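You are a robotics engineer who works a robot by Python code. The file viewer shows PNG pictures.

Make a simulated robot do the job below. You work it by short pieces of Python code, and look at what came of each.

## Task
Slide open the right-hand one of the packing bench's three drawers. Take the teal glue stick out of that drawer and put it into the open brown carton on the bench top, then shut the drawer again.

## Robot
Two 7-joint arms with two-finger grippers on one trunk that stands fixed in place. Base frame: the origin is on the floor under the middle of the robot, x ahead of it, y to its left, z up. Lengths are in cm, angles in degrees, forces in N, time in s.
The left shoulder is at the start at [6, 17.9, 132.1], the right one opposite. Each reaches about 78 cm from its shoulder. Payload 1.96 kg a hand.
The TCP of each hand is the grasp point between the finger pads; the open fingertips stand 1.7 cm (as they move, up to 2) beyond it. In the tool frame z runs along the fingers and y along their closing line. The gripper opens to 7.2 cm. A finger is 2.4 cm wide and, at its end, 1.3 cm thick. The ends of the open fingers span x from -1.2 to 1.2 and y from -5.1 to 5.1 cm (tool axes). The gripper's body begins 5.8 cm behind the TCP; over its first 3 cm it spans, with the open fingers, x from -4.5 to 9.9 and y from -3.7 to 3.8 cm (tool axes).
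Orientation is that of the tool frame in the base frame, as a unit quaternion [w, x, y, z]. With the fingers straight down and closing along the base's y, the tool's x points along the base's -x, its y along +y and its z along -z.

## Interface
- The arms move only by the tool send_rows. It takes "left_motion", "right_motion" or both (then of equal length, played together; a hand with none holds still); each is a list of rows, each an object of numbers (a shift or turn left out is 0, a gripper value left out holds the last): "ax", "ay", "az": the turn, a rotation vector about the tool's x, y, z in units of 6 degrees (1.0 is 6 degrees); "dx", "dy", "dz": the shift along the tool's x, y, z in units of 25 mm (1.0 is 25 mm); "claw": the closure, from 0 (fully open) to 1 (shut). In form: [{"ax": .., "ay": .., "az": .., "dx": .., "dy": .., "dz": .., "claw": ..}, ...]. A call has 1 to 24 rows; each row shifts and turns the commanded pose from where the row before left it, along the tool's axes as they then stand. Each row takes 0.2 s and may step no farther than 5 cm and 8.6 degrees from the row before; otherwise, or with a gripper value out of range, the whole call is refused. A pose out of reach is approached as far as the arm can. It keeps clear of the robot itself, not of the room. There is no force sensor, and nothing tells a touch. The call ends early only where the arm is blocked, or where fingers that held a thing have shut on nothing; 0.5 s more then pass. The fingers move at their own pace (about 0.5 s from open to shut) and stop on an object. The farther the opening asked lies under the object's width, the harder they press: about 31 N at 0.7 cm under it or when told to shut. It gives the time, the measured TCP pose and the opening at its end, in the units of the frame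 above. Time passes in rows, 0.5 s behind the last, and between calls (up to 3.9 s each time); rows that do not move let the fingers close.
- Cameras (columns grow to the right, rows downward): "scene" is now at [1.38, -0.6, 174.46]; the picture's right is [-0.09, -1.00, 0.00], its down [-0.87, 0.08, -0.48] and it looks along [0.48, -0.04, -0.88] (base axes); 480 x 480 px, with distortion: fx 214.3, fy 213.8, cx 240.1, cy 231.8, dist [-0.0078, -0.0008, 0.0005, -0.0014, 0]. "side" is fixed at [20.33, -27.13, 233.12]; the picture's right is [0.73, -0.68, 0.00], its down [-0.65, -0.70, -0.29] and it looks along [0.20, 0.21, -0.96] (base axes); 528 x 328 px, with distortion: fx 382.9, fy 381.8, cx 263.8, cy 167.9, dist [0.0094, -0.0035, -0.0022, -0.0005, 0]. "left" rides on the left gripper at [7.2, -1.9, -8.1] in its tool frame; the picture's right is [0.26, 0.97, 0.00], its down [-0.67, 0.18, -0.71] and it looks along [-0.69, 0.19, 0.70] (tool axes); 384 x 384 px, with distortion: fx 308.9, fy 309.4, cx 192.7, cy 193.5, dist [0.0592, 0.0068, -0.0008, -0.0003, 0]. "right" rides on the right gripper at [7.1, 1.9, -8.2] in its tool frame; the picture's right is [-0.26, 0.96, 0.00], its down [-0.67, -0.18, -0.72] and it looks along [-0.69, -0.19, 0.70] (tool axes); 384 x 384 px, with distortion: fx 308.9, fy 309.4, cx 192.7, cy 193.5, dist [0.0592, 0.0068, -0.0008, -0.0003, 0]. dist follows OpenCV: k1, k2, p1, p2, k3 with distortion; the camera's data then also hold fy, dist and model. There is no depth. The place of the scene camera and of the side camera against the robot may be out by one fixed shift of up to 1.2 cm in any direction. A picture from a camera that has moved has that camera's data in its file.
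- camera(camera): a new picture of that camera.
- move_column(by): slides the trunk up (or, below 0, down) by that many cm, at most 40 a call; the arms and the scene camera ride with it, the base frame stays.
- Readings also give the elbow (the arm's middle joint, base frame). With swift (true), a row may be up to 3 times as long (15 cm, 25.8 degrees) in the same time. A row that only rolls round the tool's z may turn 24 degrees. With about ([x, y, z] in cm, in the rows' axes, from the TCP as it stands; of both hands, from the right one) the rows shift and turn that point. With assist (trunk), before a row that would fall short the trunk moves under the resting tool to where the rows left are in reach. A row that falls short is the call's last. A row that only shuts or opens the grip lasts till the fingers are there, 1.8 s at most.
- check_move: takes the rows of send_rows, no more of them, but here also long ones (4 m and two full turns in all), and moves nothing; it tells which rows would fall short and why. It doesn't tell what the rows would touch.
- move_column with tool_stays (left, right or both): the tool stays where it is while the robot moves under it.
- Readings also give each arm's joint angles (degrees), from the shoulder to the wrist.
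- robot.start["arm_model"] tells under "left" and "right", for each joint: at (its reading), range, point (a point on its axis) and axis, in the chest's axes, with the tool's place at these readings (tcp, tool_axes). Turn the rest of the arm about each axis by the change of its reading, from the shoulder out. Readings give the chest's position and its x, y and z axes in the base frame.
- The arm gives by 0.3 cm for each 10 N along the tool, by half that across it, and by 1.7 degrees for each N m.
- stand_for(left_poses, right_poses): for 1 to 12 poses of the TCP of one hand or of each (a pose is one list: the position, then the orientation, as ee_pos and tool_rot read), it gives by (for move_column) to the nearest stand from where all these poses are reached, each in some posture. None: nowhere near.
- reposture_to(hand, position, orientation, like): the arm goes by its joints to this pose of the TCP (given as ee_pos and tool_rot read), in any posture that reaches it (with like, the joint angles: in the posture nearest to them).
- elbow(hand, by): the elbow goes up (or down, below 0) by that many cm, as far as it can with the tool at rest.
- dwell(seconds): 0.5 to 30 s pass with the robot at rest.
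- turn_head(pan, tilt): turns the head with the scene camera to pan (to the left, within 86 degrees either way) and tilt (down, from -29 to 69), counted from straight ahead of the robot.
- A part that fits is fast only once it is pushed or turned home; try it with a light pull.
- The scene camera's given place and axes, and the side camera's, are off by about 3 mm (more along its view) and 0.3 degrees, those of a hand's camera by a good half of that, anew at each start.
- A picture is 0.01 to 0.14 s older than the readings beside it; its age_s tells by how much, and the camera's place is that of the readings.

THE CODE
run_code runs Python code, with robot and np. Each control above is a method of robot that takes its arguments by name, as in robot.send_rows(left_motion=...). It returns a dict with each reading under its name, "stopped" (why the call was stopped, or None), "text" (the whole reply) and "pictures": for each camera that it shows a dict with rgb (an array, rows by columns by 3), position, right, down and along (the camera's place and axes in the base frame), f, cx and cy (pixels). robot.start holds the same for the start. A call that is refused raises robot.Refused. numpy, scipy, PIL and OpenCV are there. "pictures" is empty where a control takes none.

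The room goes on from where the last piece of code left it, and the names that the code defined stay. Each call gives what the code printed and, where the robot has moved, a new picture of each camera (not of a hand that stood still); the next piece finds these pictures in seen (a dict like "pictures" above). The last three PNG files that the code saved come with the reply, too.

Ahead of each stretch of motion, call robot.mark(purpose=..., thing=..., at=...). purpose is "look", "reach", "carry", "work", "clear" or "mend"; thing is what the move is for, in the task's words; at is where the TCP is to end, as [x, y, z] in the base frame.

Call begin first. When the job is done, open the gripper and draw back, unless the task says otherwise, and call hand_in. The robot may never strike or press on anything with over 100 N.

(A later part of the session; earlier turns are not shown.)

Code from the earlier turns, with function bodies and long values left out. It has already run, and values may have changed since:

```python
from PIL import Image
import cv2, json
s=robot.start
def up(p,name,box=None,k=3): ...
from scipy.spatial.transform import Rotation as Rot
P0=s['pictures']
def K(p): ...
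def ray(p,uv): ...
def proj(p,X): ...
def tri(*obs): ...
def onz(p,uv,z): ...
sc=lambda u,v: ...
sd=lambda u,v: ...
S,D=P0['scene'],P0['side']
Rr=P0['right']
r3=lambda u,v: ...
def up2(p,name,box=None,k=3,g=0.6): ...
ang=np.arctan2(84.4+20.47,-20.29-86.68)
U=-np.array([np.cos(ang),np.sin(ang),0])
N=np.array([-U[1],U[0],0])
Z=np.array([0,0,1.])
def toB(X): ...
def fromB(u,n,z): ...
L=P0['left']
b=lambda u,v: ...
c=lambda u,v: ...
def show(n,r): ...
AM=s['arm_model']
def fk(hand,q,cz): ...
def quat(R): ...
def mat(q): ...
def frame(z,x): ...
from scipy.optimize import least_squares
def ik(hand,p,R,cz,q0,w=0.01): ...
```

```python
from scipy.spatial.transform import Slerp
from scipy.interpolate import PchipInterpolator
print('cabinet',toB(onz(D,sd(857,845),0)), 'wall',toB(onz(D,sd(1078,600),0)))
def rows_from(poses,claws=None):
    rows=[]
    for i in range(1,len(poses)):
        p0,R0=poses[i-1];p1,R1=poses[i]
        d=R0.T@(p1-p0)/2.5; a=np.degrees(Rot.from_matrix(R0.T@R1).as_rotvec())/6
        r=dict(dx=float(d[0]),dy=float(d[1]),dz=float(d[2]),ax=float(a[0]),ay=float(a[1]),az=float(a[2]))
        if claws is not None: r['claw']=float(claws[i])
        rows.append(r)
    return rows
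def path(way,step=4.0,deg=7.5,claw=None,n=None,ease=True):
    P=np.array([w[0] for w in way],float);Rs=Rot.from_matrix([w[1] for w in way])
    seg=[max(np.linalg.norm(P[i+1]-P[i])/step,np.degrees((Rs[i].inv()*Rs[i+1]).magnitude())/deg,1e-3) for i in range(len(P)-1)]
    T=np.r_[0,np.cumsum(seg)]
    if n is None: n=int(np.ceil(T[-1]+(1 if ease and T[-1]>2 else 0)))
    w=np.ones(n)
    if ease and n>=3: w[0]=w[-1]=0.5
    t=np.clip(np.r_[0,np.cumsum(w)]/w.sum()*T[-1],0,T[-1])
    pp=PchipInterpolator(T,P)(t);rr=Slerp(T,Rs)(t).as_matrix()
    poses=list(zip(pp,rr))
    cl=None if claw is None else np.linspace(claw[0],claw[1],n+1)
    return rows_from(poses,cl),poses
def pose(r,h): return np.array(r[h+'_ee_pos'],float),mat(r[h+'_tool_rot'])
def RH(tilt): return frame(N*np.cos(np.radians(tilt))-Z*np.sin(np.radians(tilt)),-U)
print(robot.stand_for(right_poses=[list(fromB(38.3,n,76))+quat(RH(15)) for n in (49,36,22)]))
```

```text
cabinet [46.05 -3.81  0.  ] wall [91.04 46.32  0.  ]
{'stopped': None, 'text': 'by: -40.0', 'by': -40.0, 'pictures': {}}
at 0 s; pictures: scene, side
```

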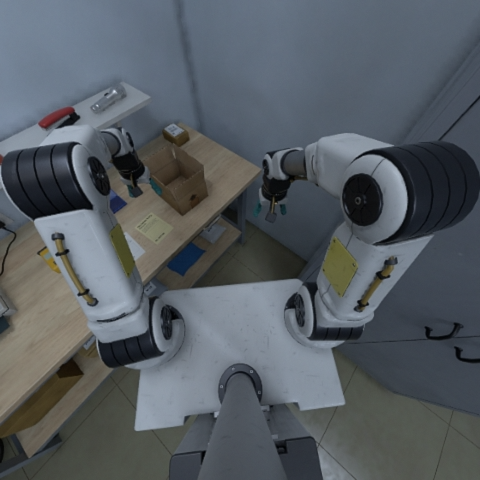

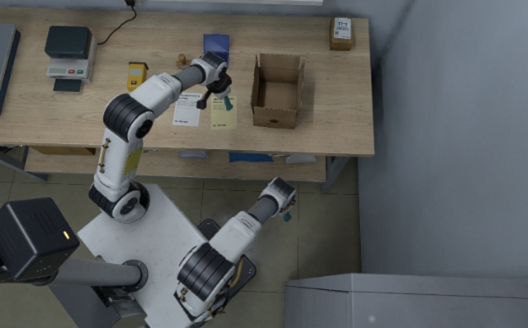

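```python
def overlay(p,polys,name,k=2,g=0.6,box=None):
    a=(255*(p['rgb']/255.)**g).astype(np.uint8)
    a=cv2.resize(a,None,fx=k,fy=k,interpolation=cv2.INTER_CUBIC)
    for poly in polys:
        uv=(proj(p,poly)+.5)*k-.5
        if len(uv)==1: cv2.circle(a,tuple(int(x) for x in uv[0]),4,(255,0,0),1)
        else: cv2.polylines(a,[uv.round().astype(np.int32)],False,(255,0,0),1)
    if box: a=a[box[1]*k:box[3]*k,box[0]*k:box[2]*k]
    Image.fromarray(a).save(name)
overlay(S,[[fromB(46,-3.8,z) for z in range(0,181,10)],[fromB(46,n,0) for n in range(-4,-80,-5)]],'a.png',3)
for sx in (-1,1):
  for tilt in (0,15,30):
    R=frame(N*np.cos(np.radians(tilt))-Z*np.sin(np.radians(tilt)),sx*U)
    print(sx,tilt,[robot.stand_for(right_poses=[list(fromB(38.3,n,76))+quat(R)])['by'] for n in (49,42,36,28,22)])
```

```text
-1 0 [-40.0, -30.0, -30.0, -20.0, -20.0]
-1 15 [-40.0, -30.0, -20.0, -20.0, -20.0]
-1 30 [-40.0, -30.0, -20.0, -10.0, -10.0]
1 0 [-40.0, -30.0, -30.0, -20.0, -20.0]
1 15 [-40.0, -30.0, -20.0, -20.0, -20.0]
1 30 [-40.0, -30.0, -20.0, -10.0, -10.0]
at 0 s; pictures: scene, side, a.png
```

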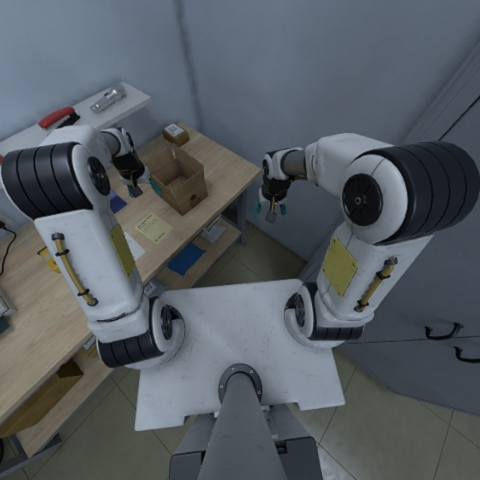

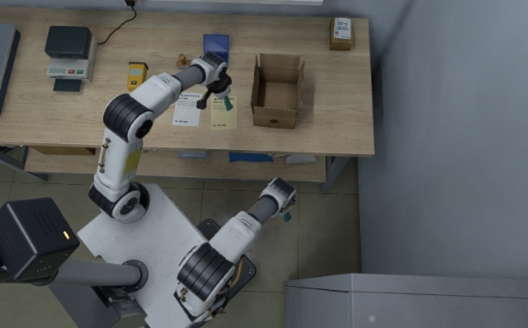

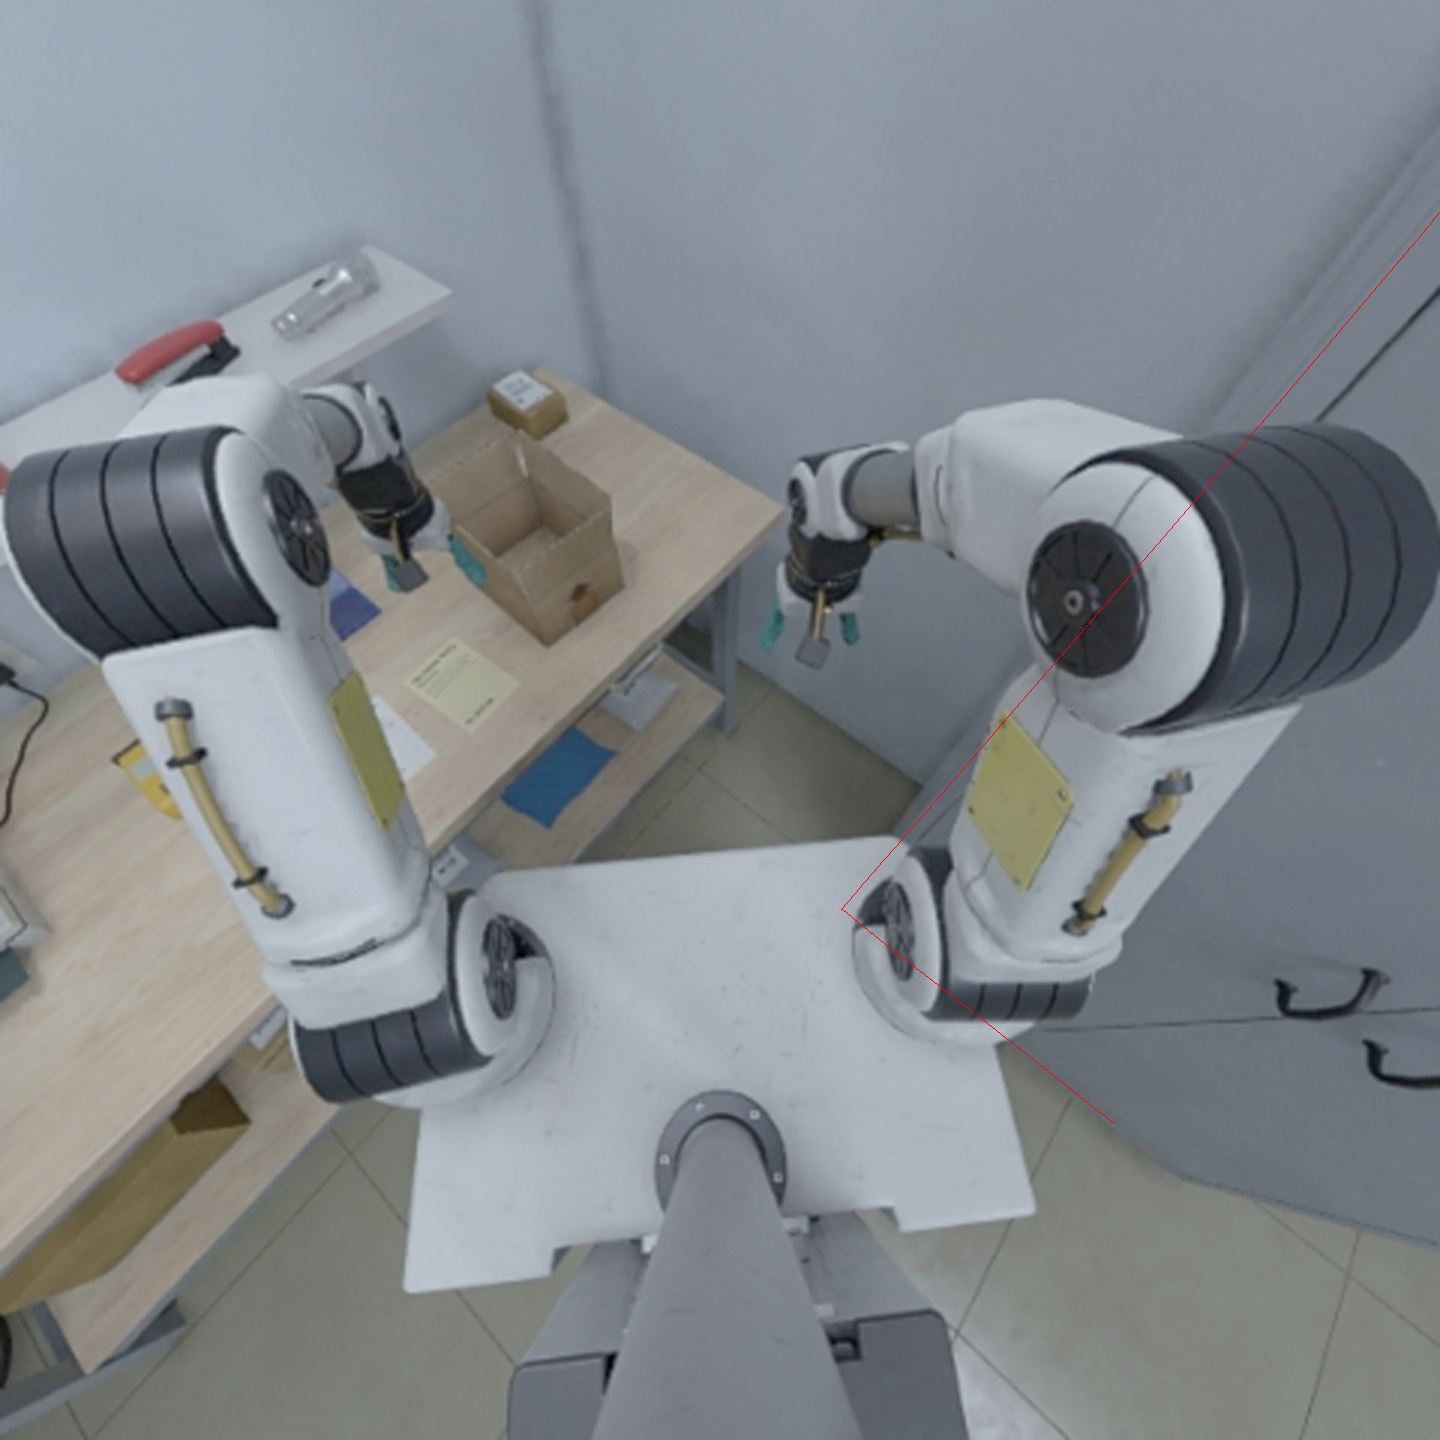

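```python
def chk(h,way,cur,dz=0):
    poses=[pose(cur,h)]+[(np.array(p,float)+Z*dz,R) for p,R in way]
    return robot.check_move(**{h+'_motion':rows_from(poses)})['text']
def RH(tilt,yaw=0):
    Y=Rot.from_euler('z',-yaw,degrees=True).as_matrix()
    return Y@frame(N*np.cos(np.radians(tilt))-Z*np.sin(np.radians(tilt)),-U)
for by in (16,22):
    print(by,chk('right',[(fromB(38.3,n,76),RH(15,15)) for n in (36,49,22)],s,by))
print(chk('left',[([x,25.9,100],pose(s,'left')[1]) for x in (50,55,58,60,61,62,63,64)],s))
```

```text
16 every row is in reach
22 every row is in reach
left hand would fall short: row 5, 6, 7, 8 (row 5: joint 6 at its end (1 is at the shoulder); short by 0.3 cm and 0.0 degrees; the last pose is in reach with the trunk moved by -5.0 cm; with assist the robot looks for a place from which the rows are in reach)
at 0 s; pictures: scene, side
```

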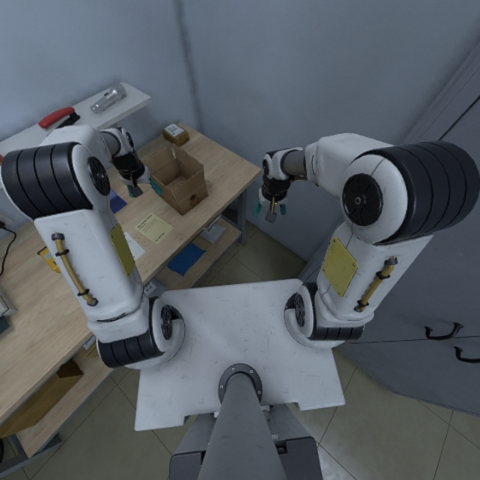

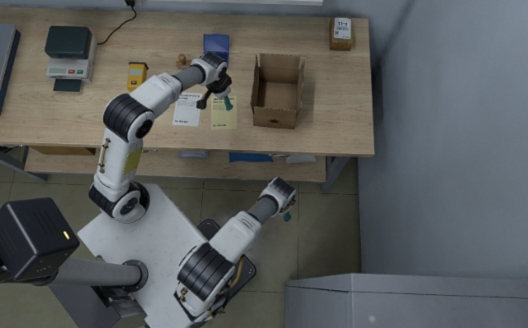

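```python
def LH(tilt,head,camyaw):
    # tool vertical with camera (tool x) toward base yaw camyaw, then fingers tilted outward toward base yaw head
    R=frame([0,0,-1],[np.cos(np.radians(camyaw)),np.sin(np.radians(camyaw)),0])
    h=np.array([np.cos(np.radians(head)),np.sin(np.radians(head)),0])
    return Rot.from_rotvec(np.cross(h,Z)*np.radians(tilt)).as_matrix()@R
for by in (12,15,18):
  for tilt in (20,25):
    R=LH(tilt,10,35)
    way=[(np.array([50,20,110]),LH(35,10,110)),(np.array([68,21,113]),LH(35,10,35))]
    for wx in (62,63,63.5,64,64.4):
        W=np.array([wx,21.5,114.5]); way.append((W+18.8*R[:,2],R))
    print(by,tilt,toB(way[-1][0]),chk('left',way,s,by))
for yaw in (0,15,25):
    q=s['right_joint angles'];cz=116.1
    p0,R0=pose(s,'right')
    rows,poses=path([(p0-16*Z,R0),(fromB(35.5,38,79),RH(15,yaw)),(fromB(38.3,49,76),RH(15,yaw)),(fromB(38.3,22,76),RH(15,yaw))])
    for i,(p,R) in enumerate(poses):
        q,e=ik('right',p,R,cz,q)
        if i%4==0 or i==len(poses)-1:
            el=fk('right',q,cz)[2][3];print(yaw,toB(p),q,e,el.round(0),np.linalg.norm(el[:2]-[30.2,-34.9]).round(1))
```

```text
12 20 [34.68 65.67 96.83] every row is in reach
12 25 [35.56 66.9  97.46] every row is in reach
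15 20 [34.68 65.67 96.83] every row is in reach
15 25 [35.56 66.9  97.46] every row is in reach
18 20 [34.68 65.67 96.83] left hand would fall short: row 7 (row 7: joint 6 at its end (1 is at the shoulder); short by 0.4 cm and 0.0 degrees; another posture of the arm reaches the last pose; with assist the robot looks for a place from which the rows are in reach)
18 25 [35.56 66.9  97.46] every row is in reach
0 [ 36.39  16.99 104.2 ] [  5.3   8.8  14.  125.8  -3.1  46.   10.7] 0.0 [ 13. -18. 142.] 24.0
0 [35.04 20.6  94.58] [ 27.1  28.7  31.5 131.7  22.5  13.8 -10.4] 0.0 [ 21. -23. 138.] 15.0
0 [34.8  27.77 85.88] [ 51.3  79.8  50.4 120.5   7.7 -11.6 -19.8] 0.0 [ 25. -37. 119.] 5.7
0 [35.41 37.01 79.51] [ 60.1 134.4  65.2  91.9 -17.1  -2.8 -30.7] 0.0 [ 18. -32.  96.] 12.6
0 [38.32 48.89 76.  ] [ 10.  139.8 110.8  41.4 -11.   15.3 -41.6] 0.0 [ 25. -18.  96.] 17.9
0 [38.96 39.17 76.  ] [ 50.6 142.6  78.4  72.9 -15.8   9.2 -37.1] 0.0 [ 19. -28.  94.] 13.4
0 [38.3 22.  76. ] [ 97.2 130.4  44.7  99.3 -15.7  15.9 -42.4] 0.0 [  6. -37.  97.] 24.2
15 [ 36.39  16.99 104.2 ] [  5.3   8.8  14.  125.8  -3.1  46.   10.7] 0.0 [ 13. -18. 142.] 24.0
15 [35.27 19.98 95.41] [ 25.1  24.6  30.  134.   21.5  12.1  -5.5] 0.0 [ 19. -22. 139.] 16.7
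15 [34.9  26.27 87.2 ] [ 48.3  71.2  48.5 127.8   4.5 -22.4  -6.5] 0.0 [ 25. -36. 123.] 4.9
15 [35.25 34.69 80.84] [ 53.7 117.3  54.6 104.5 -31.6 -30.3   2.1] 0.0 [ 22. -35. 102.] 8.2
15 [38.13 48.44 76.12] [ 14.7 132.   82.4  52.5 -67.3 -22.3  42. ] 0.0 [ 26. -20.  98.] 15.9
15 [38.86 43.38 76.  ] [ 32.1 132.9  72.6  68.2 -64.3 -23.7  34.2] 0.0 [ 24. -25.  97.] 11.6
15 [38.3 22.  76. ] [ 74.6 115.3  34.5 104.8 -80.6 -35.5  45.4] 0.0 [ 14. -40. 102.] 16.8
25 [ 36.39  16.99 104.2 ] [  5.3   8.8  14.  125.8  -3.1  46.   10.7] 0.0 [ 13. -18. 142.] 24.0
25 [35.43 19.69 95.72] [ 24.1  22.9  29.3 135.4  20.7  10.5  -2.4] 0.0 [ 19. -22. 140.] 17.4
25 [35.  25.7 87.7] [ 44.4  66.5  46.3 130.9   3.4 -29.3   2.2] 0.0 [ 26. -34. 125.] 4.2
25 [35.22 33.93 81.32] [ 42.4 105.4  48.6 108.3 -26.5 -48.4  15.8] 0.0 [ 27. -33. 107.] 4.1
25 [37.92 47.72 76.27] [ 10.1 122.8  65.9  56.5 -39.3 -40.6  38.1] 0.0 [ 28. -19. 100.] 16.5
25 [38.84 43.8  76.  ] [ 20.7 121.8  60.2  67.7 -41.3 -43.8  37.1] 0.0 [ 28. -23. 100.] 12.3
25 [38.3 22.  76. ] [ 56.4 108.4  28.8 106.9 -58.5 -60.   43.3] 0.0 [ 21. -37. 105.] 9.5
at 0 s; pictures: scene, side
```

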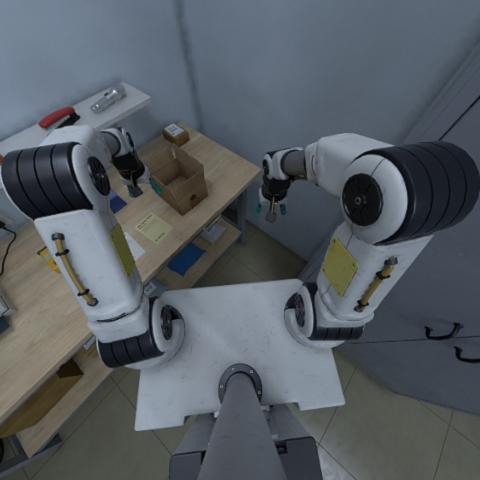

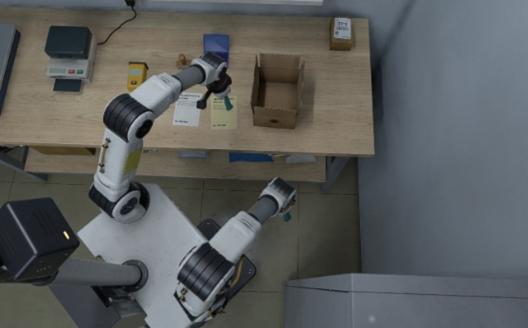

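```python
cz=115.13
RG=RH(15,10); H=fromB(38.3,48.8,76.3); pre=H-11*RG[:,2]
qg,e=ik('right',pre,RG,cz,[-18,88,-8,80,-25,-70,100],w=0.01);print(qg,e,pre,toB(pre))
q0=np.array(s['right_joint angles'])
for t in np.linspace(0,1,9):
    a,T,pts=fk('right',q0+(qg-q0)*t,cz);print(toB(a),pts[3].round(0),pts[5].round(0))
q=qg
for n in (43,49,44,39,34,29,24,20):
    q,e=ik('right',fromB(38.3,n,76.3),RG,cz,q);print(n,q,e,fk('right',q,cz)[2][3].round(0))
```

```text
[-20.2  83.5  -4.1  91.8 -17.3 -71.6  95.5] 0.0 [52.86957457  1.85443494 79.1470095 ] [36.45 38.34 79.15]
[ 36.33  16.92 103.45] [ 13. -18. 141.] [ 38. -13. 122.]
[ 39.08  21.8  100.12] [ 17. -18. 140.] [ 40. -13. 119.]
[41.23 26.34 96.75] [ 21. -17. 138.] [ 42. -12. 114.]
[42.68 30.37 93.4 ] [ 25. -16. 135.] [ 43. -11. 110.]
[43.3  33.76 90.12] [ 28. -15. 132.] [ 43. -10. 105.]
[43.   36.39 87.  ] [ 30. -13. 128.] [ 43.  -9. 100.]
[41.73 38.13 84.09] [ 31. -12. 124.] [42. -9. 94.]
[39.5  38.84 81.47] [ 32. -10. 119.] [40. -8. 89.]
[36.43 38.36 79.18] [ 32.  -9. 115.] [38. -9. 84.]
43 [-20.2  92.8  -3.8  72.2 -17.9 -61.7  98.5] 0.0 [ 31.  -9. 110.]
49 [-22.3  99.7  -2.6  52.6 -17.5 -48.8 100.9] 0.0 [ 30.  -8. 107.]
44 [-20.6  93.7  -3.6  69.5 -17.6 -59.7  98.9] 0.0 [ 31.  -9. 110.]
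39 [-18.8  90.4  -5.1  81.7 -18.8 -69.   97.7] 0.0 [ 32.  -9. 112.]
34 [-16.8  89.   -7.   91.2 -20.5 -77.5  96.8] 0.0 [ 32. -10. 112.]
29 [-14.7  89.1  -9.4  98.7 -22.6 -85.6  95.9] 0.0 [ 32. -12. 112.]
24 [-12.4  90.5 -12.3 104.4 -25.2 -93.5  95.1] 0.0 [ 33. -13. 112.]
20 [-10.4  92.5 -15.  107.8 -27.5 -99.7  94.4] 0.0 [ 33. -14. 111.]
at 0 s; pictures: none, as the robot has not moved
```

```python
qg,e=ik('right',pre,RG,cz,[-15,85,-2,90,-25,-70,95],w=0.01);print(qg,e)
robot.mark(purpose='reach',thing='handle of the right-hand drawer',at=[float(x) for x in pre])
r=robot.move_column(by=-17);print(r['text'])
if r['stopped'] is None:
    r=robot.reposture_to(hand='right',position=[float(x) for x in pre],orientation=[float(x) for x in quat(RG)],like=[float(x) for x in qg]);print(r['text'])
```

```text
[-16.   83.4  -0.1  91.8 -20.1 -70.4  91.9] 0.0
clock: 2.7
left_ee_pos: [49.37, 25.94, 103.38]
left_tool_rot: [0.003, 0.0, 1.0, 0.001]
left_width: 7.2
left_joint angles: [7.9, 28.8, -3.3, 95.8, 2.0, 55.0, -11.9]
left_elbow: [21.85, 20.23, 136.98]
right_ee_pos: [37.95, -13.39, 103.28]
right_tool_rot: [-0.001, 0.0, 1.0, -0.001]
right_width: 7.17
right_joint angles: [4.6, 8.1, 13.2, 126.1, -2.6, 46.1, 10.2]
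right_elbow: [13.15, -17.41, 141.54]
trunk travel left (down, up): [-69.6, 29.4]
chest position: [0.16, -0.1, 115.09]
chest axes: [[1.0, 0.0, -0.0017], [0.0, 1.0, -0.0003], [0.0017, 0.0003, 1.0]]
head pan, tilt: [-5.3, 61.2]
clock: 6.1
left_ee_pos: [49.38, 25.97, 103.33]
left_tool_rot: [0.003, 0.0, 1.0, 0.0]
left_width: 7.2
left_joint angles: [7.9, 28.8, -3.3, 96.0, 2.0, 54.8, -12.0]
left_elbow: [21.8, 20.28, 137.22]
right_ee_pos: [52.89, 1.94, 79.14]
right_tool_rot: [0.279, 0.364, 0.706, 0.54]
right_width: 7.17
right_joint angles: [-14.4, 82.9, 1.5, 92.5, -20.9, -70.1, 90.1]
right_elbow: [32.19, -11.11, 115.08]
trunk travel left (down, up): [-69.6, 29.4]
chest position: [0.31, 0.09, 115.09]
chest axes: [[1.0, 0.0, -0.0023], [0.0, 1.0, -0.0006], [0.0023, 0.0006, 1.0]]
head pan, tilt: [-5.3, 61.2]
at 6 s; pictures: scene, right, left, side
```

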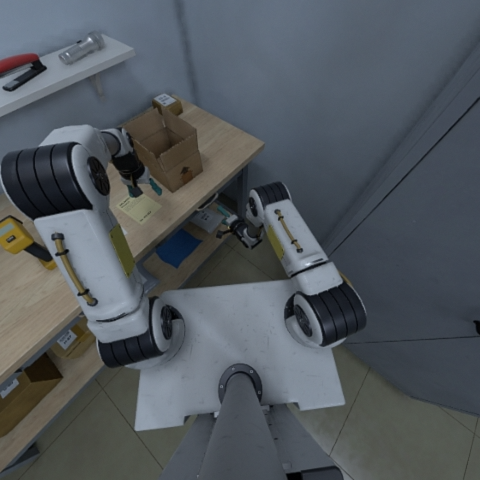

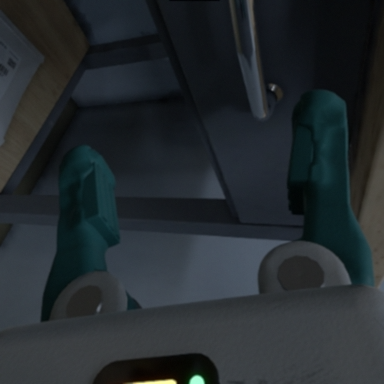

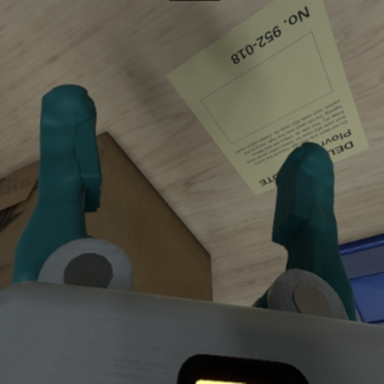

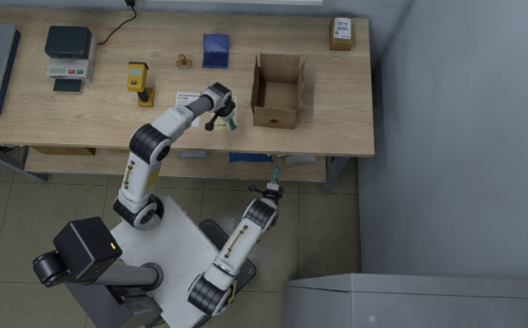

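```python
P1=dict(seen); cur=r
up2(P1['right'],'a.png',(128,0,384,256),5,0.5)
up2(P1['scene'],'b.png',(160,170,250,260),12,0.55)
up2(P1['side'],'c.png',(230,130,350,200),12,0.6)
```

```text
at 6 s; pictures: a.png, b.png, c.png
```

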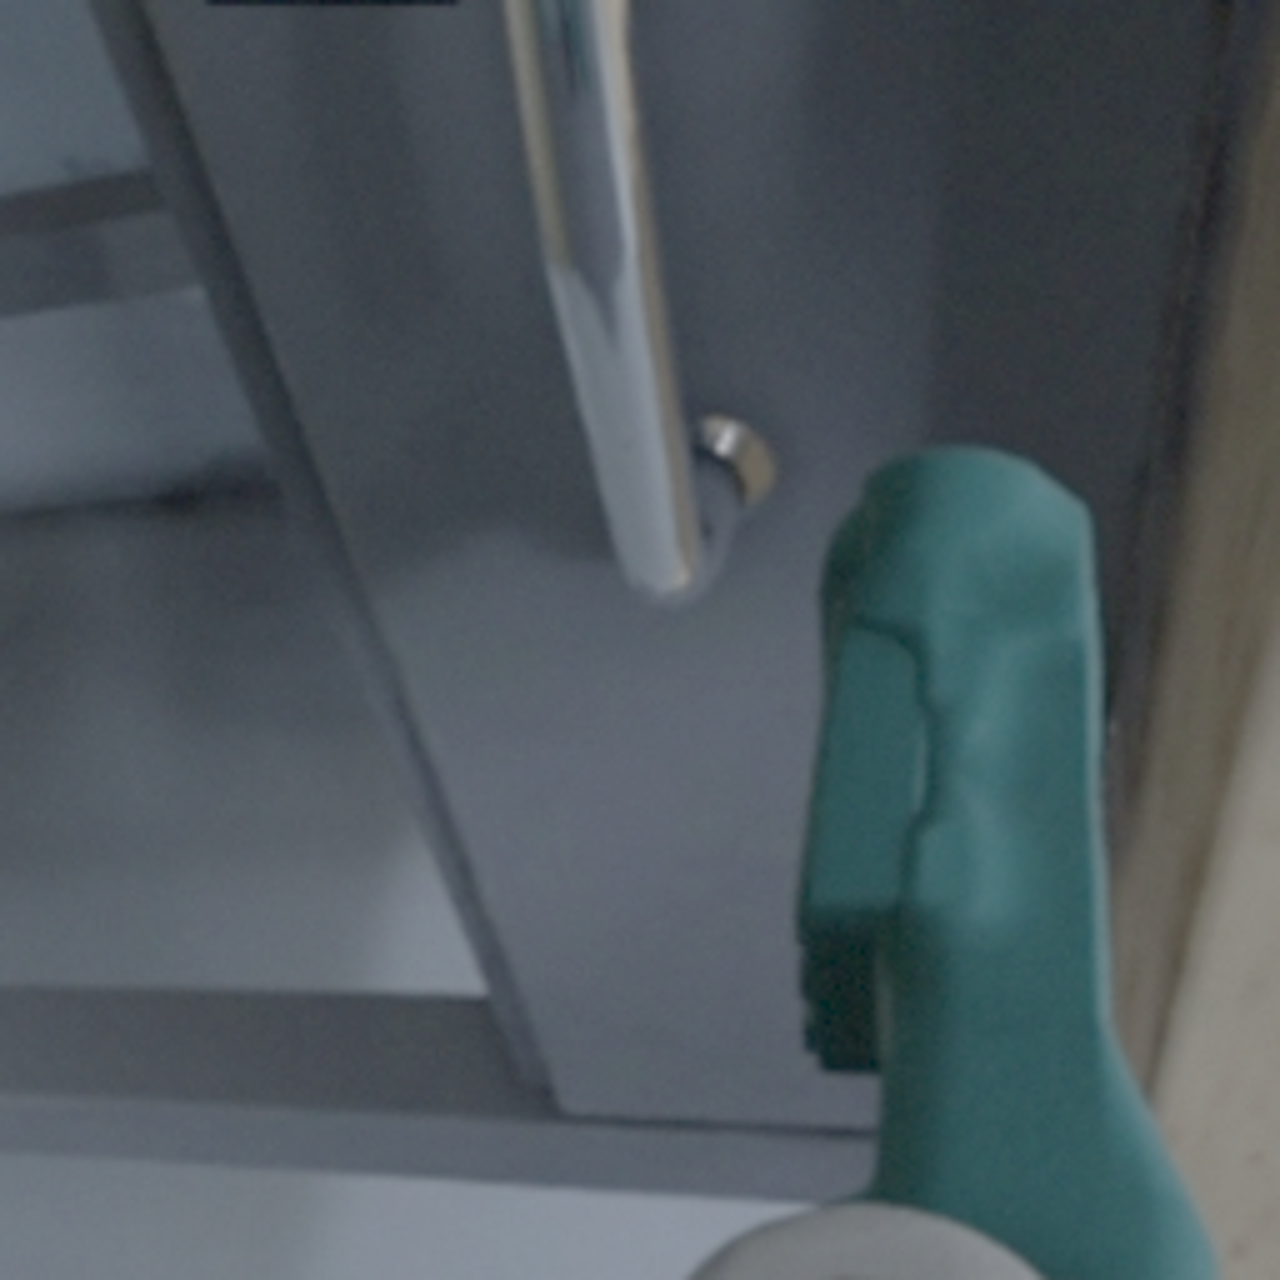

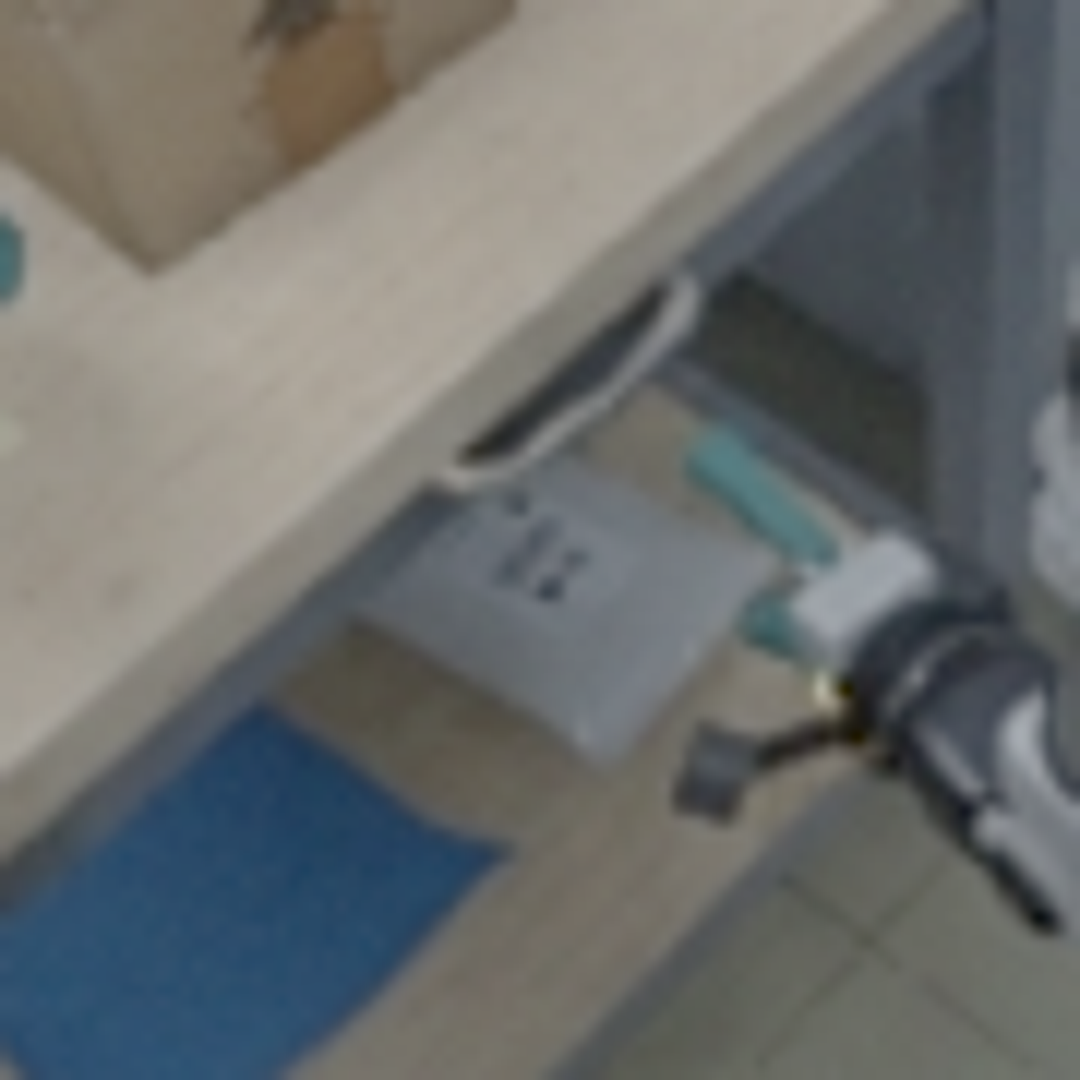

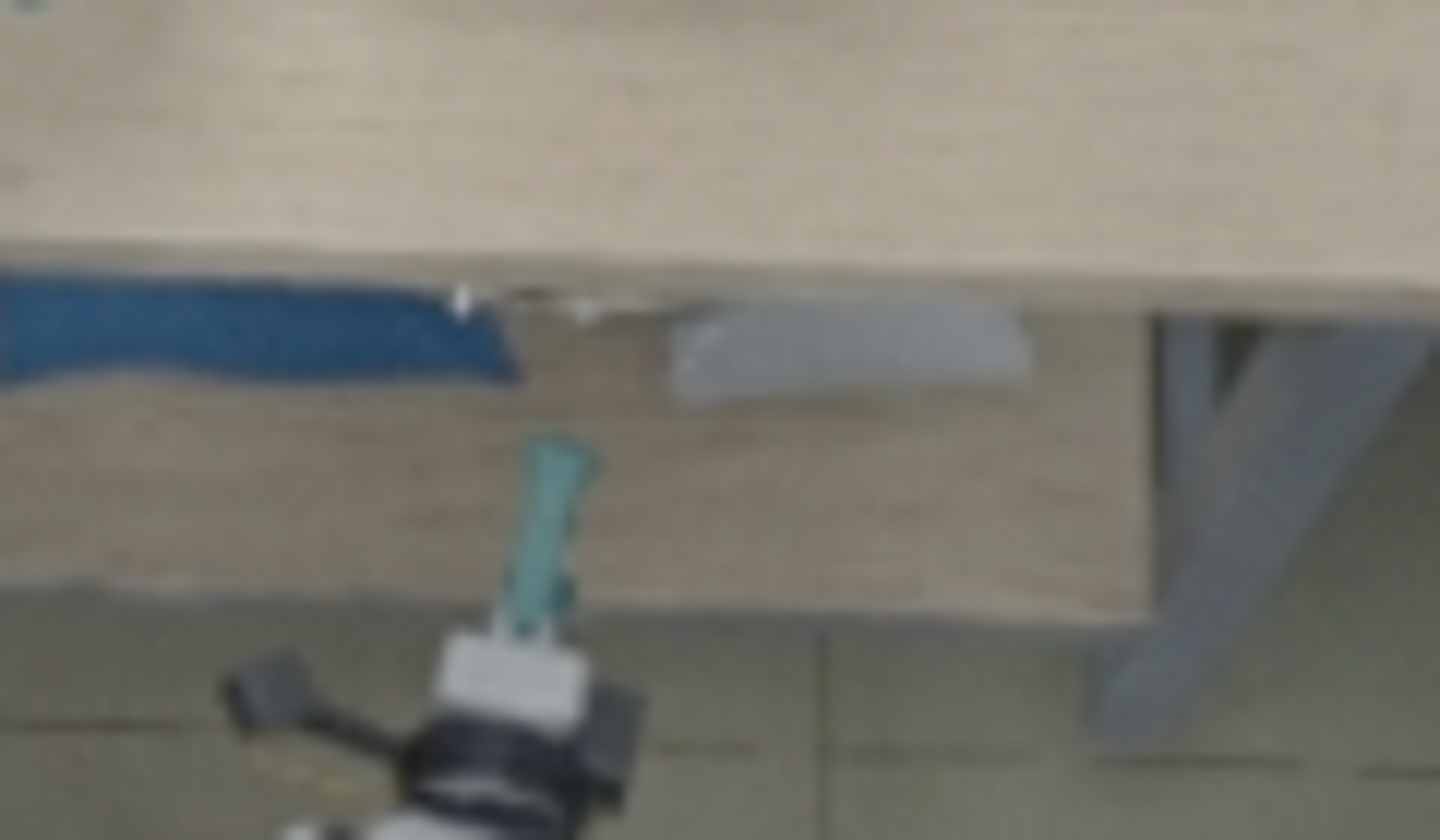

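```python
def cr(x0,y0,k): return lambda u,v:(x0+(u+.5)/k-.5,y0+(v+.5)/k-.5)
a1=cr(128,0,5);b1=cr(160,170,12);c1=cr(230,130,12);a0=cr(300,20,10)
show('right bend',tri((P1['right'],a1(668,570)),(P1['scene'],b1(685,310))))
for z in (76,76.5,77,77.5,78,78.5):
    print('z',z)
    print('  r1',[tuple(toB(onz(P1['right'],a1(*uv),z))[:2].tolist()) for uv in [(566,5),(585,150),(606,270),(640,450),(665,565),(730,462)]])
    print('  s1',[tuple(toB(onz(P1['scene'],b1(*uv),z))[:2].tolist()) for uv in [(465,480),(520,458),(590,408),(650,352),(687,310)]])
    print('  r0',[tuple(toB(onz(P0['right'],a0(*uv),z))[:2].tolist()) for uv in [(838,295),(700,395),(540,545),(380,745)]])
    print('  d ',[tuple(toB(onz(P1['side'],c1(*uv),z))[:2].tolist()) for uv in [(463,298),(590,312),(700,308)]])
p,R=pose(cur,'right');tip=p+R@[0,4.4,1.7]
print('tip',(proj(P1['scene'],tip)+.5-[160,170])*12,(proj(P1['side'],tip)+.5-[230,130])*12, toB(P1['right']['position']))
```

```text
right bend [63.43  4.16 79.99] [42.38 47.38 79.99] [0.21, 0.21]
z 76
  r1 [(44.26, 64.72), (46.93, 64.32), (49.79, 64.44), (55.18, 64.86), (59.8, 65.56), (67.82, 78.95)]
  s1 [(32.93, 50.95), (35.0, 50.04), (38.44, 49.57), (41.92, 49.61), (44.39, 49.88)]
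  r0 [(32.88, 50.1), (34.91, 49.54), (37.81, 49.32), (41.63, 49.83)]
  d  [(33.77, 48.47), (38.36, 48.07), (42.32, 48.34)]
z 76.5
  r1 [(43.15, 62.47), (45.63, 62.1), (48.29, 62.2), (53.3, 62.59), (57.61, 63.24), (65.06, 75.71)]
  s1 [(32.73, 50.65), (34.8, 49.73), (38.21, 49.28), (41.67, 49.31), (44.13, 49.58)]
  r0 [(32.85, 49.75), (34.86, 49.19), (37.74, 48.98), (41.52, 49.48)]
  d  [(33.76, 48.3), (38.34, 47.9), (42.29, 48.17)]
z 77
  r1 [(42.04, 60.21), (44.34, 59.87), (46.79, 59.96), (51.43, 60.33), (55.42, 60.93), (62.31, 72.46)]
  s1 [(32.54, 50.33), (34.59, 49.43), (37.98, 48.97), (41.42, 49.0), (43.86, 49.28)]
  r0 [(32.82, 49.4), (34.82, 48.85), (37.66, 48.63), (41.41, 49.14)]
  d  [(33.76, 48.13), (38.33, 47.73), (42.26, 48.0)]
z 77.5
  r1 [(40.92, 57.95), (43.04, 57.64), (45.3, 57.73), (49.57, 58.06), (53.23, 58.61), (59.57, 69.21)]
  s1 [(32.35, 50.03), (34.38, 49.12), (37.75, 48.67), (41.18, 48.7), (43.6, 48.98)]
  r0 [(32.8, 49.05), (34.77, 48.5), (37.59, 48.29), (41.3, 48.79)]
  d  [(33.76, 47.96), (38.31, 47.56), (42.24, 47.82)]
z 78
  r1 [(39.81, 55.7), (41.73, 55.41), (43.8, 55.49), (47.7, 55.79), (51.03, 56.3), (56.82, 65.96)]
  s1 [(32.15, 49.71), (34.17, 48.82), (37.53, 48.37), (40.93, 48.4), (43.34, 48.67)]
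  r0 [(32.76, 48.7), (34.72, 48.16), (37.52, 47.95), (41.18, 48.44)]
  d  [(33.76, 47.79), (38.29, 47.39), (42.22, 47.66)]
z 78.5
  r1 [(38.69, 53.44), (40.45, 53.18), (42.31, 53.25), (45.82, 53.53), (48.84, 53.99), (54.07, 62.72)]
  s1 [(31.96, 49.41), (33.97, 48.51), (37.3, 48.07), (40.68, 48.1), (43.08, 48.37)]
  r0 [(32.74, 48.36), (34.67, 47.81), (37.43, 47.61), (41.07, 48.1)]
  d  [(33.76, 47.61), (38.28, 47.22), (42.19, 47.49)]
tip [[709.71841931 441.13662962]] [[551.53062895 437.72250425]] [28.27 32.28 83.19]
at 6 s; pictures: none, as the robot has not moved
```

```python
for z in (79.8,79.9,80,80.1):
    print('z',z)
    print('  r1',[tuple(toB(onz(P1['right'],a1(*uv),z))[:2].tolist()) for uv in [(566,5),(585,150),(606,270),(640,450),(665,565),(730,462)]])
    print('  s1',[tuple(toB(onz(P1['scene'],b1(*uv),z))[:2].tolist()) for uv in [(465,480),(520,458),(590,408),(650,352),(687,310)]])
    print('  r0',[tuple(toB(onz(P0['right'],a0(*uv),z))[:2].tolist()) for uv in [(838,295),(700,395),(540,545),(380,745)]])
    print('  d ',[tuple(toB(onz(P1['side'],c1(*uv),z))[:2].tolist()) for uv in [(463,298),(590,312),(700,308)]])
def onn(p,uv,n):
    o,d=ray(p,uv);return o+d*(n-o@N)/(d@N)
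for n in (50.3,50.8,51.3):
    print(n,[toB(onn(P1['right'],a1(*uv),n)).tolist() for uv in [(143,0),(365,595),(562,1108),(870,1125),(1215,60),(1130,560)]])
o,d1=ray(P1['right'],a1(548,275));o,d2=ray(P1['right'],a1(661,262));print('dia',np.arccos(d1@d2)*np.linalg.norm(fromB(37.8,46.6,80)-o))
```

```text
z 79.8
  r1 [(35.81, 47.57), (37.06, 47.39), (38.42, 47.44), (40.95, 47.64), (43.14, 47.96), (46.91, 54.28)]
  s1 [(31.46, 48.6), (33.43, 47.73), (36.71, 47.29), (40.03, 47.32), (42.39, 47.58)]
  r0 [(32.67, 47.44), (34.55, 46.92), (37.24, 46.72), (40.78, 47.19)]
  d  [(33.76, 47.17), (38.25, 46.78), (42.1, 47.05)]
z 79.9
  r1 [(35.58, 47.12), (36.81, 46.94), (38.11, 46.99), (40.58, 47.18), (42.7, 47.51), (46.36, 53.63)]
  s1 [(31.42, 48.54), (33.4, 47.67), (36.66, 47.23), (39.98, 47.26), (42.33, 47.52)]
  r0 [(32.67, 47.37), (34.54, 46.85), (37.23, 46.65), (40.76, 47.13)]
  d  [(33.76, 47.13), (38.24, 46.74), (42.1, 47.02)]
z 80
  r1 [(35.36, 46.67), (36.55, 46.5), (37.82, 46.54), (40.21, 46.73), (42.26, 47.04), (45.82, 52.98)]
  s1 [(31.38, 48.48), (33.35, 47.61), (36.62, 47.17), (39.93, 47.2), (42.28, 47.46)]
  r0 [(32.65, 47.3), (34.53, 46.78), (37.21, 46.58), (40.73, 47.06)]
  d  [(33.76, 47.1), (38.23, 46.71), (42.1, 46.98)]
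z 80.1
  r1 [(35.14, 46.22), (36.29, 46.05), (37.52, 46.09), (39.83, 46.28), (41.82, 46.57), (45.27, 52.33)]
  s1 [(31.35, 48.42), (33.31, 47.54), (36.57, 47.11), (39.88, 47.14), (42.23, 47.4)]
  r0 [(32.65, 47.23), (34.52, 46.71), (37.2, 46.52), (40.72, 46.99)]
  d  [(33.75, 47.07), (38.23, 46.68), (42.09, 46.94)]
50.3 [[36.12, 50.3, 74.44], [45.45, 50.3, 74.39], [63.78, 50.3, 74.36], [63.88, 50.3, 81.84], [39.17, 50.3, 85.6], [46.04, 50.3, 85.59]]
50.8 [[36.34, 50.8, 74.19], [45.93, 50.8, 74.14], [64.76, 50.8, 74.12], [64.87, 50.8, 81.8], [39.47, 50.8, 85.67], [46.54, 50.8, 85.66]]
51.3 [[36.55, 51.3, 73.95], [46.4, 51.3, 73.9], [65.75, 51.3, 73.87], [65.85, 51.3, 81.76], [39.77, 51.3, 85.73], [47.03, 51.3, 85.72]]
dia 1.1145069540310437
at 6 s; pictures: none, as the robot has not moved
```

```python
RG=RH(10,10); H=fromB(36.9,46.55,80.0)
p,R=pose(cur,'right')
rows,poses=path([(p,R),(H-4*RG[:,2],RG),(H,RG)],step=1.7,deg=4)
for x in rows: x['claw']=0.55
print(len(rows))
robot.mark(purpose='reach',thing='handle of the right-hand drawer',at=[float(x) for x in H])
cur=robot.send_rows(right_motion=rows);print(cur['text'],toB(cur['right_ee_pos']))
```

```text
7
clock: 7.9
left_ee_pos: [49.39, 25.99, 103.33]
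left_tool_rot: [0.003, 0.0, 1.0, 0.0]
left_width: 7.2
left_joint angles: [7.9, 28.7, -3.3, 96.0, 2.0, 54.8, -12.0]
left_elbow: [21.62, 20.18, 137.35]
right_ee_pos: [58.86, 7.35, 79.97]
right_tool_rot: [0.293, 0.351, 0.681, 0.572]
right_width: 3.2
right_joint angles: [-17.1, 89.8, 4.8, 71.6, -19.8, -61.1, 91.6]
right_elbow: [31.62, -9.3, 111.81]
right joints allow a turn about the tool's z of: [120.0, -180.0]
trunk travel left (down, up): [-69.6, 29.4]
chest position: [0.33, 0.1, 115.09]
chest axes: [[1.0, 0.0, -0.0025], [0.0, 1.0, -0.0007], [0.0025, 0.0007, 1.0]]
head pan, tilt: [-5.3, 61.2] [36.89 46.45 79.97]
at 8 s; pictures: scene, right, side
```

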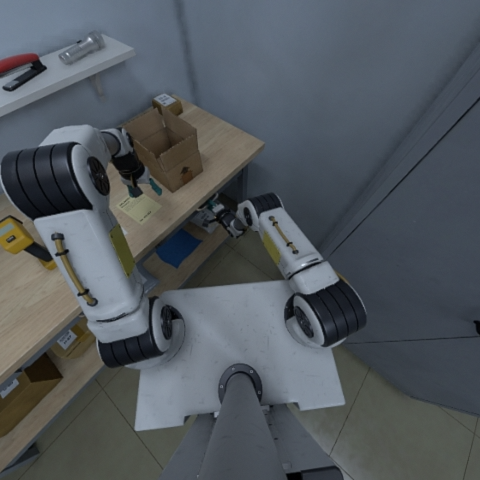

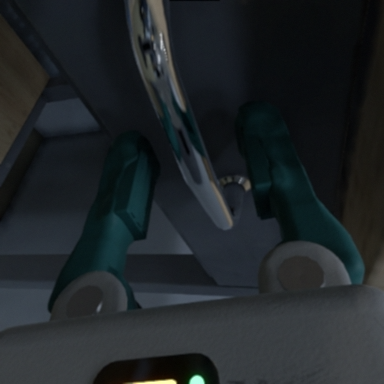

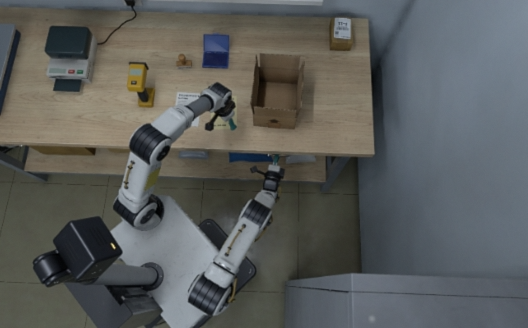

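```python
P2=dict(seen)
overlay(P2['right'],[[cur['right_ee_pos']],[fromB(u,46.55+0.017*(u-36.9)**2,80) for u in np.arange(31.5,42.5,.5)]],'a.png',3,0.5)
show('bend',tri((P1['right'],a1(668,570)),(P2['right'],(225,220))))
show('flange',tri((P1['right'],a1(730,440)),(P2['right'],(235,181))))
show('corner',tri((P1['right'],a1(562,1108)),(P2['right'],(219,284))))
```

```text
bend [64.68  4.   79.77] [43.39 48.14 79.77] [0.02, 0.02]
flange [66.66  5.79 80.26] [43.55 50.8  80.26] [0.12, 0.12]
corner [83.18 -9.51 73.92] [66.05 51.44 73.92] [0.12, 0.12]
at 8 s; pictures: a.png
```

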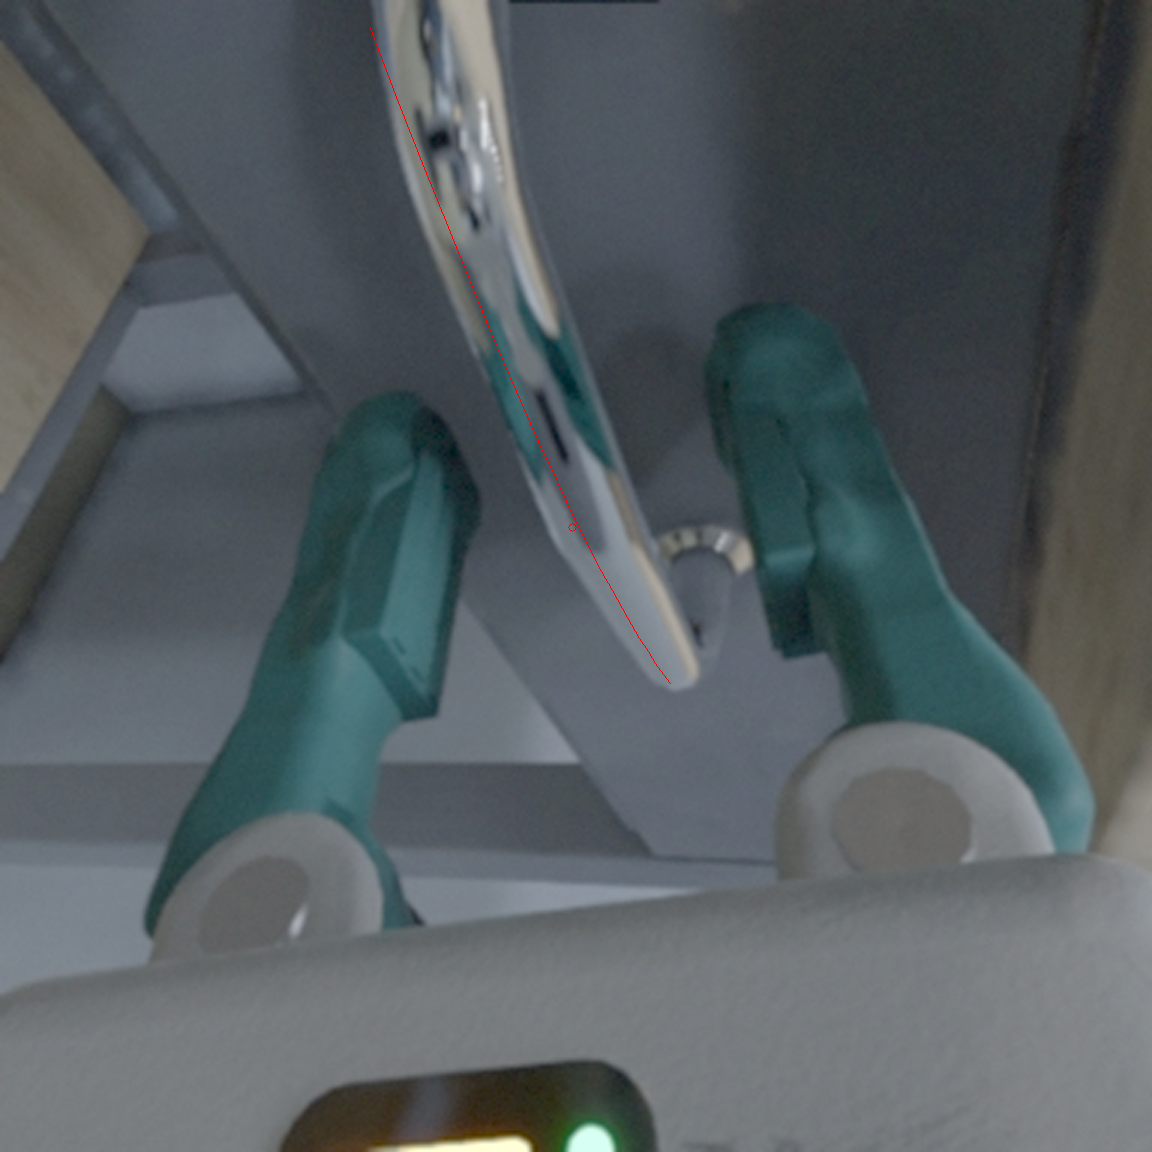

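```python
H2=fromB(37.1,47.55,79.87)
rows=rows_from([(H,RG),(H2,RG)])+[{'claw':1.0}]
robot.mark(purpose='reach',thing='handle of the right-hand drawer',at=[float(x) for x in H2])
cur=robot.send_rows(right_motion=rows);print(cur['stopped'],cur['right_width'],toB(cur['right_ee_pos']))
shut_pos=np.array(cur['right_ee_pos']); Pshut=robot.camera(camera='right')['pictures']['right']
if cur['stopped'] is None and 0.5<cur['right_width']<1.6:
    H3=H2-20*N
    rows,_=path([(H2,RG),(H3,RG)],step=1.8)
    robot.mark(purpose='work',thing='right-hand drawer',at=[float(x) for x in H3])
    cur=robot.send_rows(right_motion=rows);print(cur['text'],toB(cur['right_ee_pos']))
```

```text
None 0.0 [37.08 47.41 79.74]
at 9 s; pictures: scene, right, side
```

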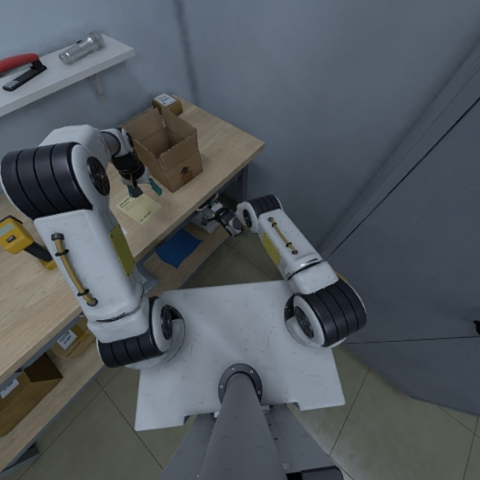

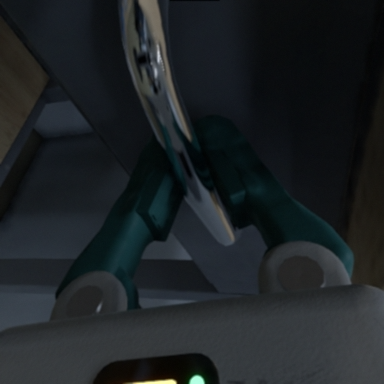

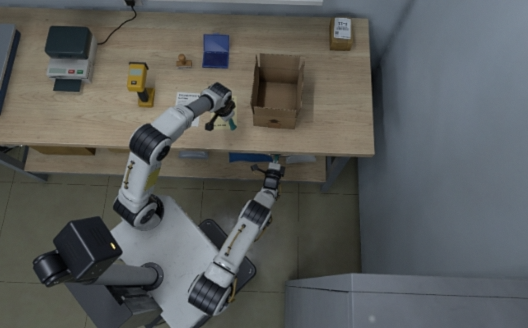

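```python
print(cur['text'])
up2(seen['right'],'a.png',(90,70,310,290),5,0.45)
print(robot.camera(camera='right')['text'])
```

```text
clock: 8.8
left_ee_pos: [49.37, 25.99, 103.33]
left_tool_rot: [0.003, 0.0, 1.0, 0.0]
left_width: 7.2
left_joint angles: [7.9, 28.7, -3.3, 96.1, 2.0, 54.8, -12.0]
left_elbow: [21.62, 20.18, 137.35]
right_ee_pos: [59.67, 7.9, 79.74]
right_tool_rot: [0.294, 0.35, 0.682, 0.571]
right_width: 0.0
right_joint angles: [-17.4, 91.1, 5.0, 68.4, -19.9, -59.0, 92.1]
right_elbow: [31.78, -9.65, 111.23]
right joints allow a turn about the tool's z of: [110.0, -180.0]
trunk travel left (down, up): [-69.6, 29.4]
chest position: [0.32, 0.11, 115.09]
chest axes: [[1.0, 0.0, -0.0024], [0.0, 1.0, -0.0007], [0.0024, 0.0007, 1.0]]
head pan, tilt: [-5.3, 61.2]
taken
at 9 s; pictures: a.png
```

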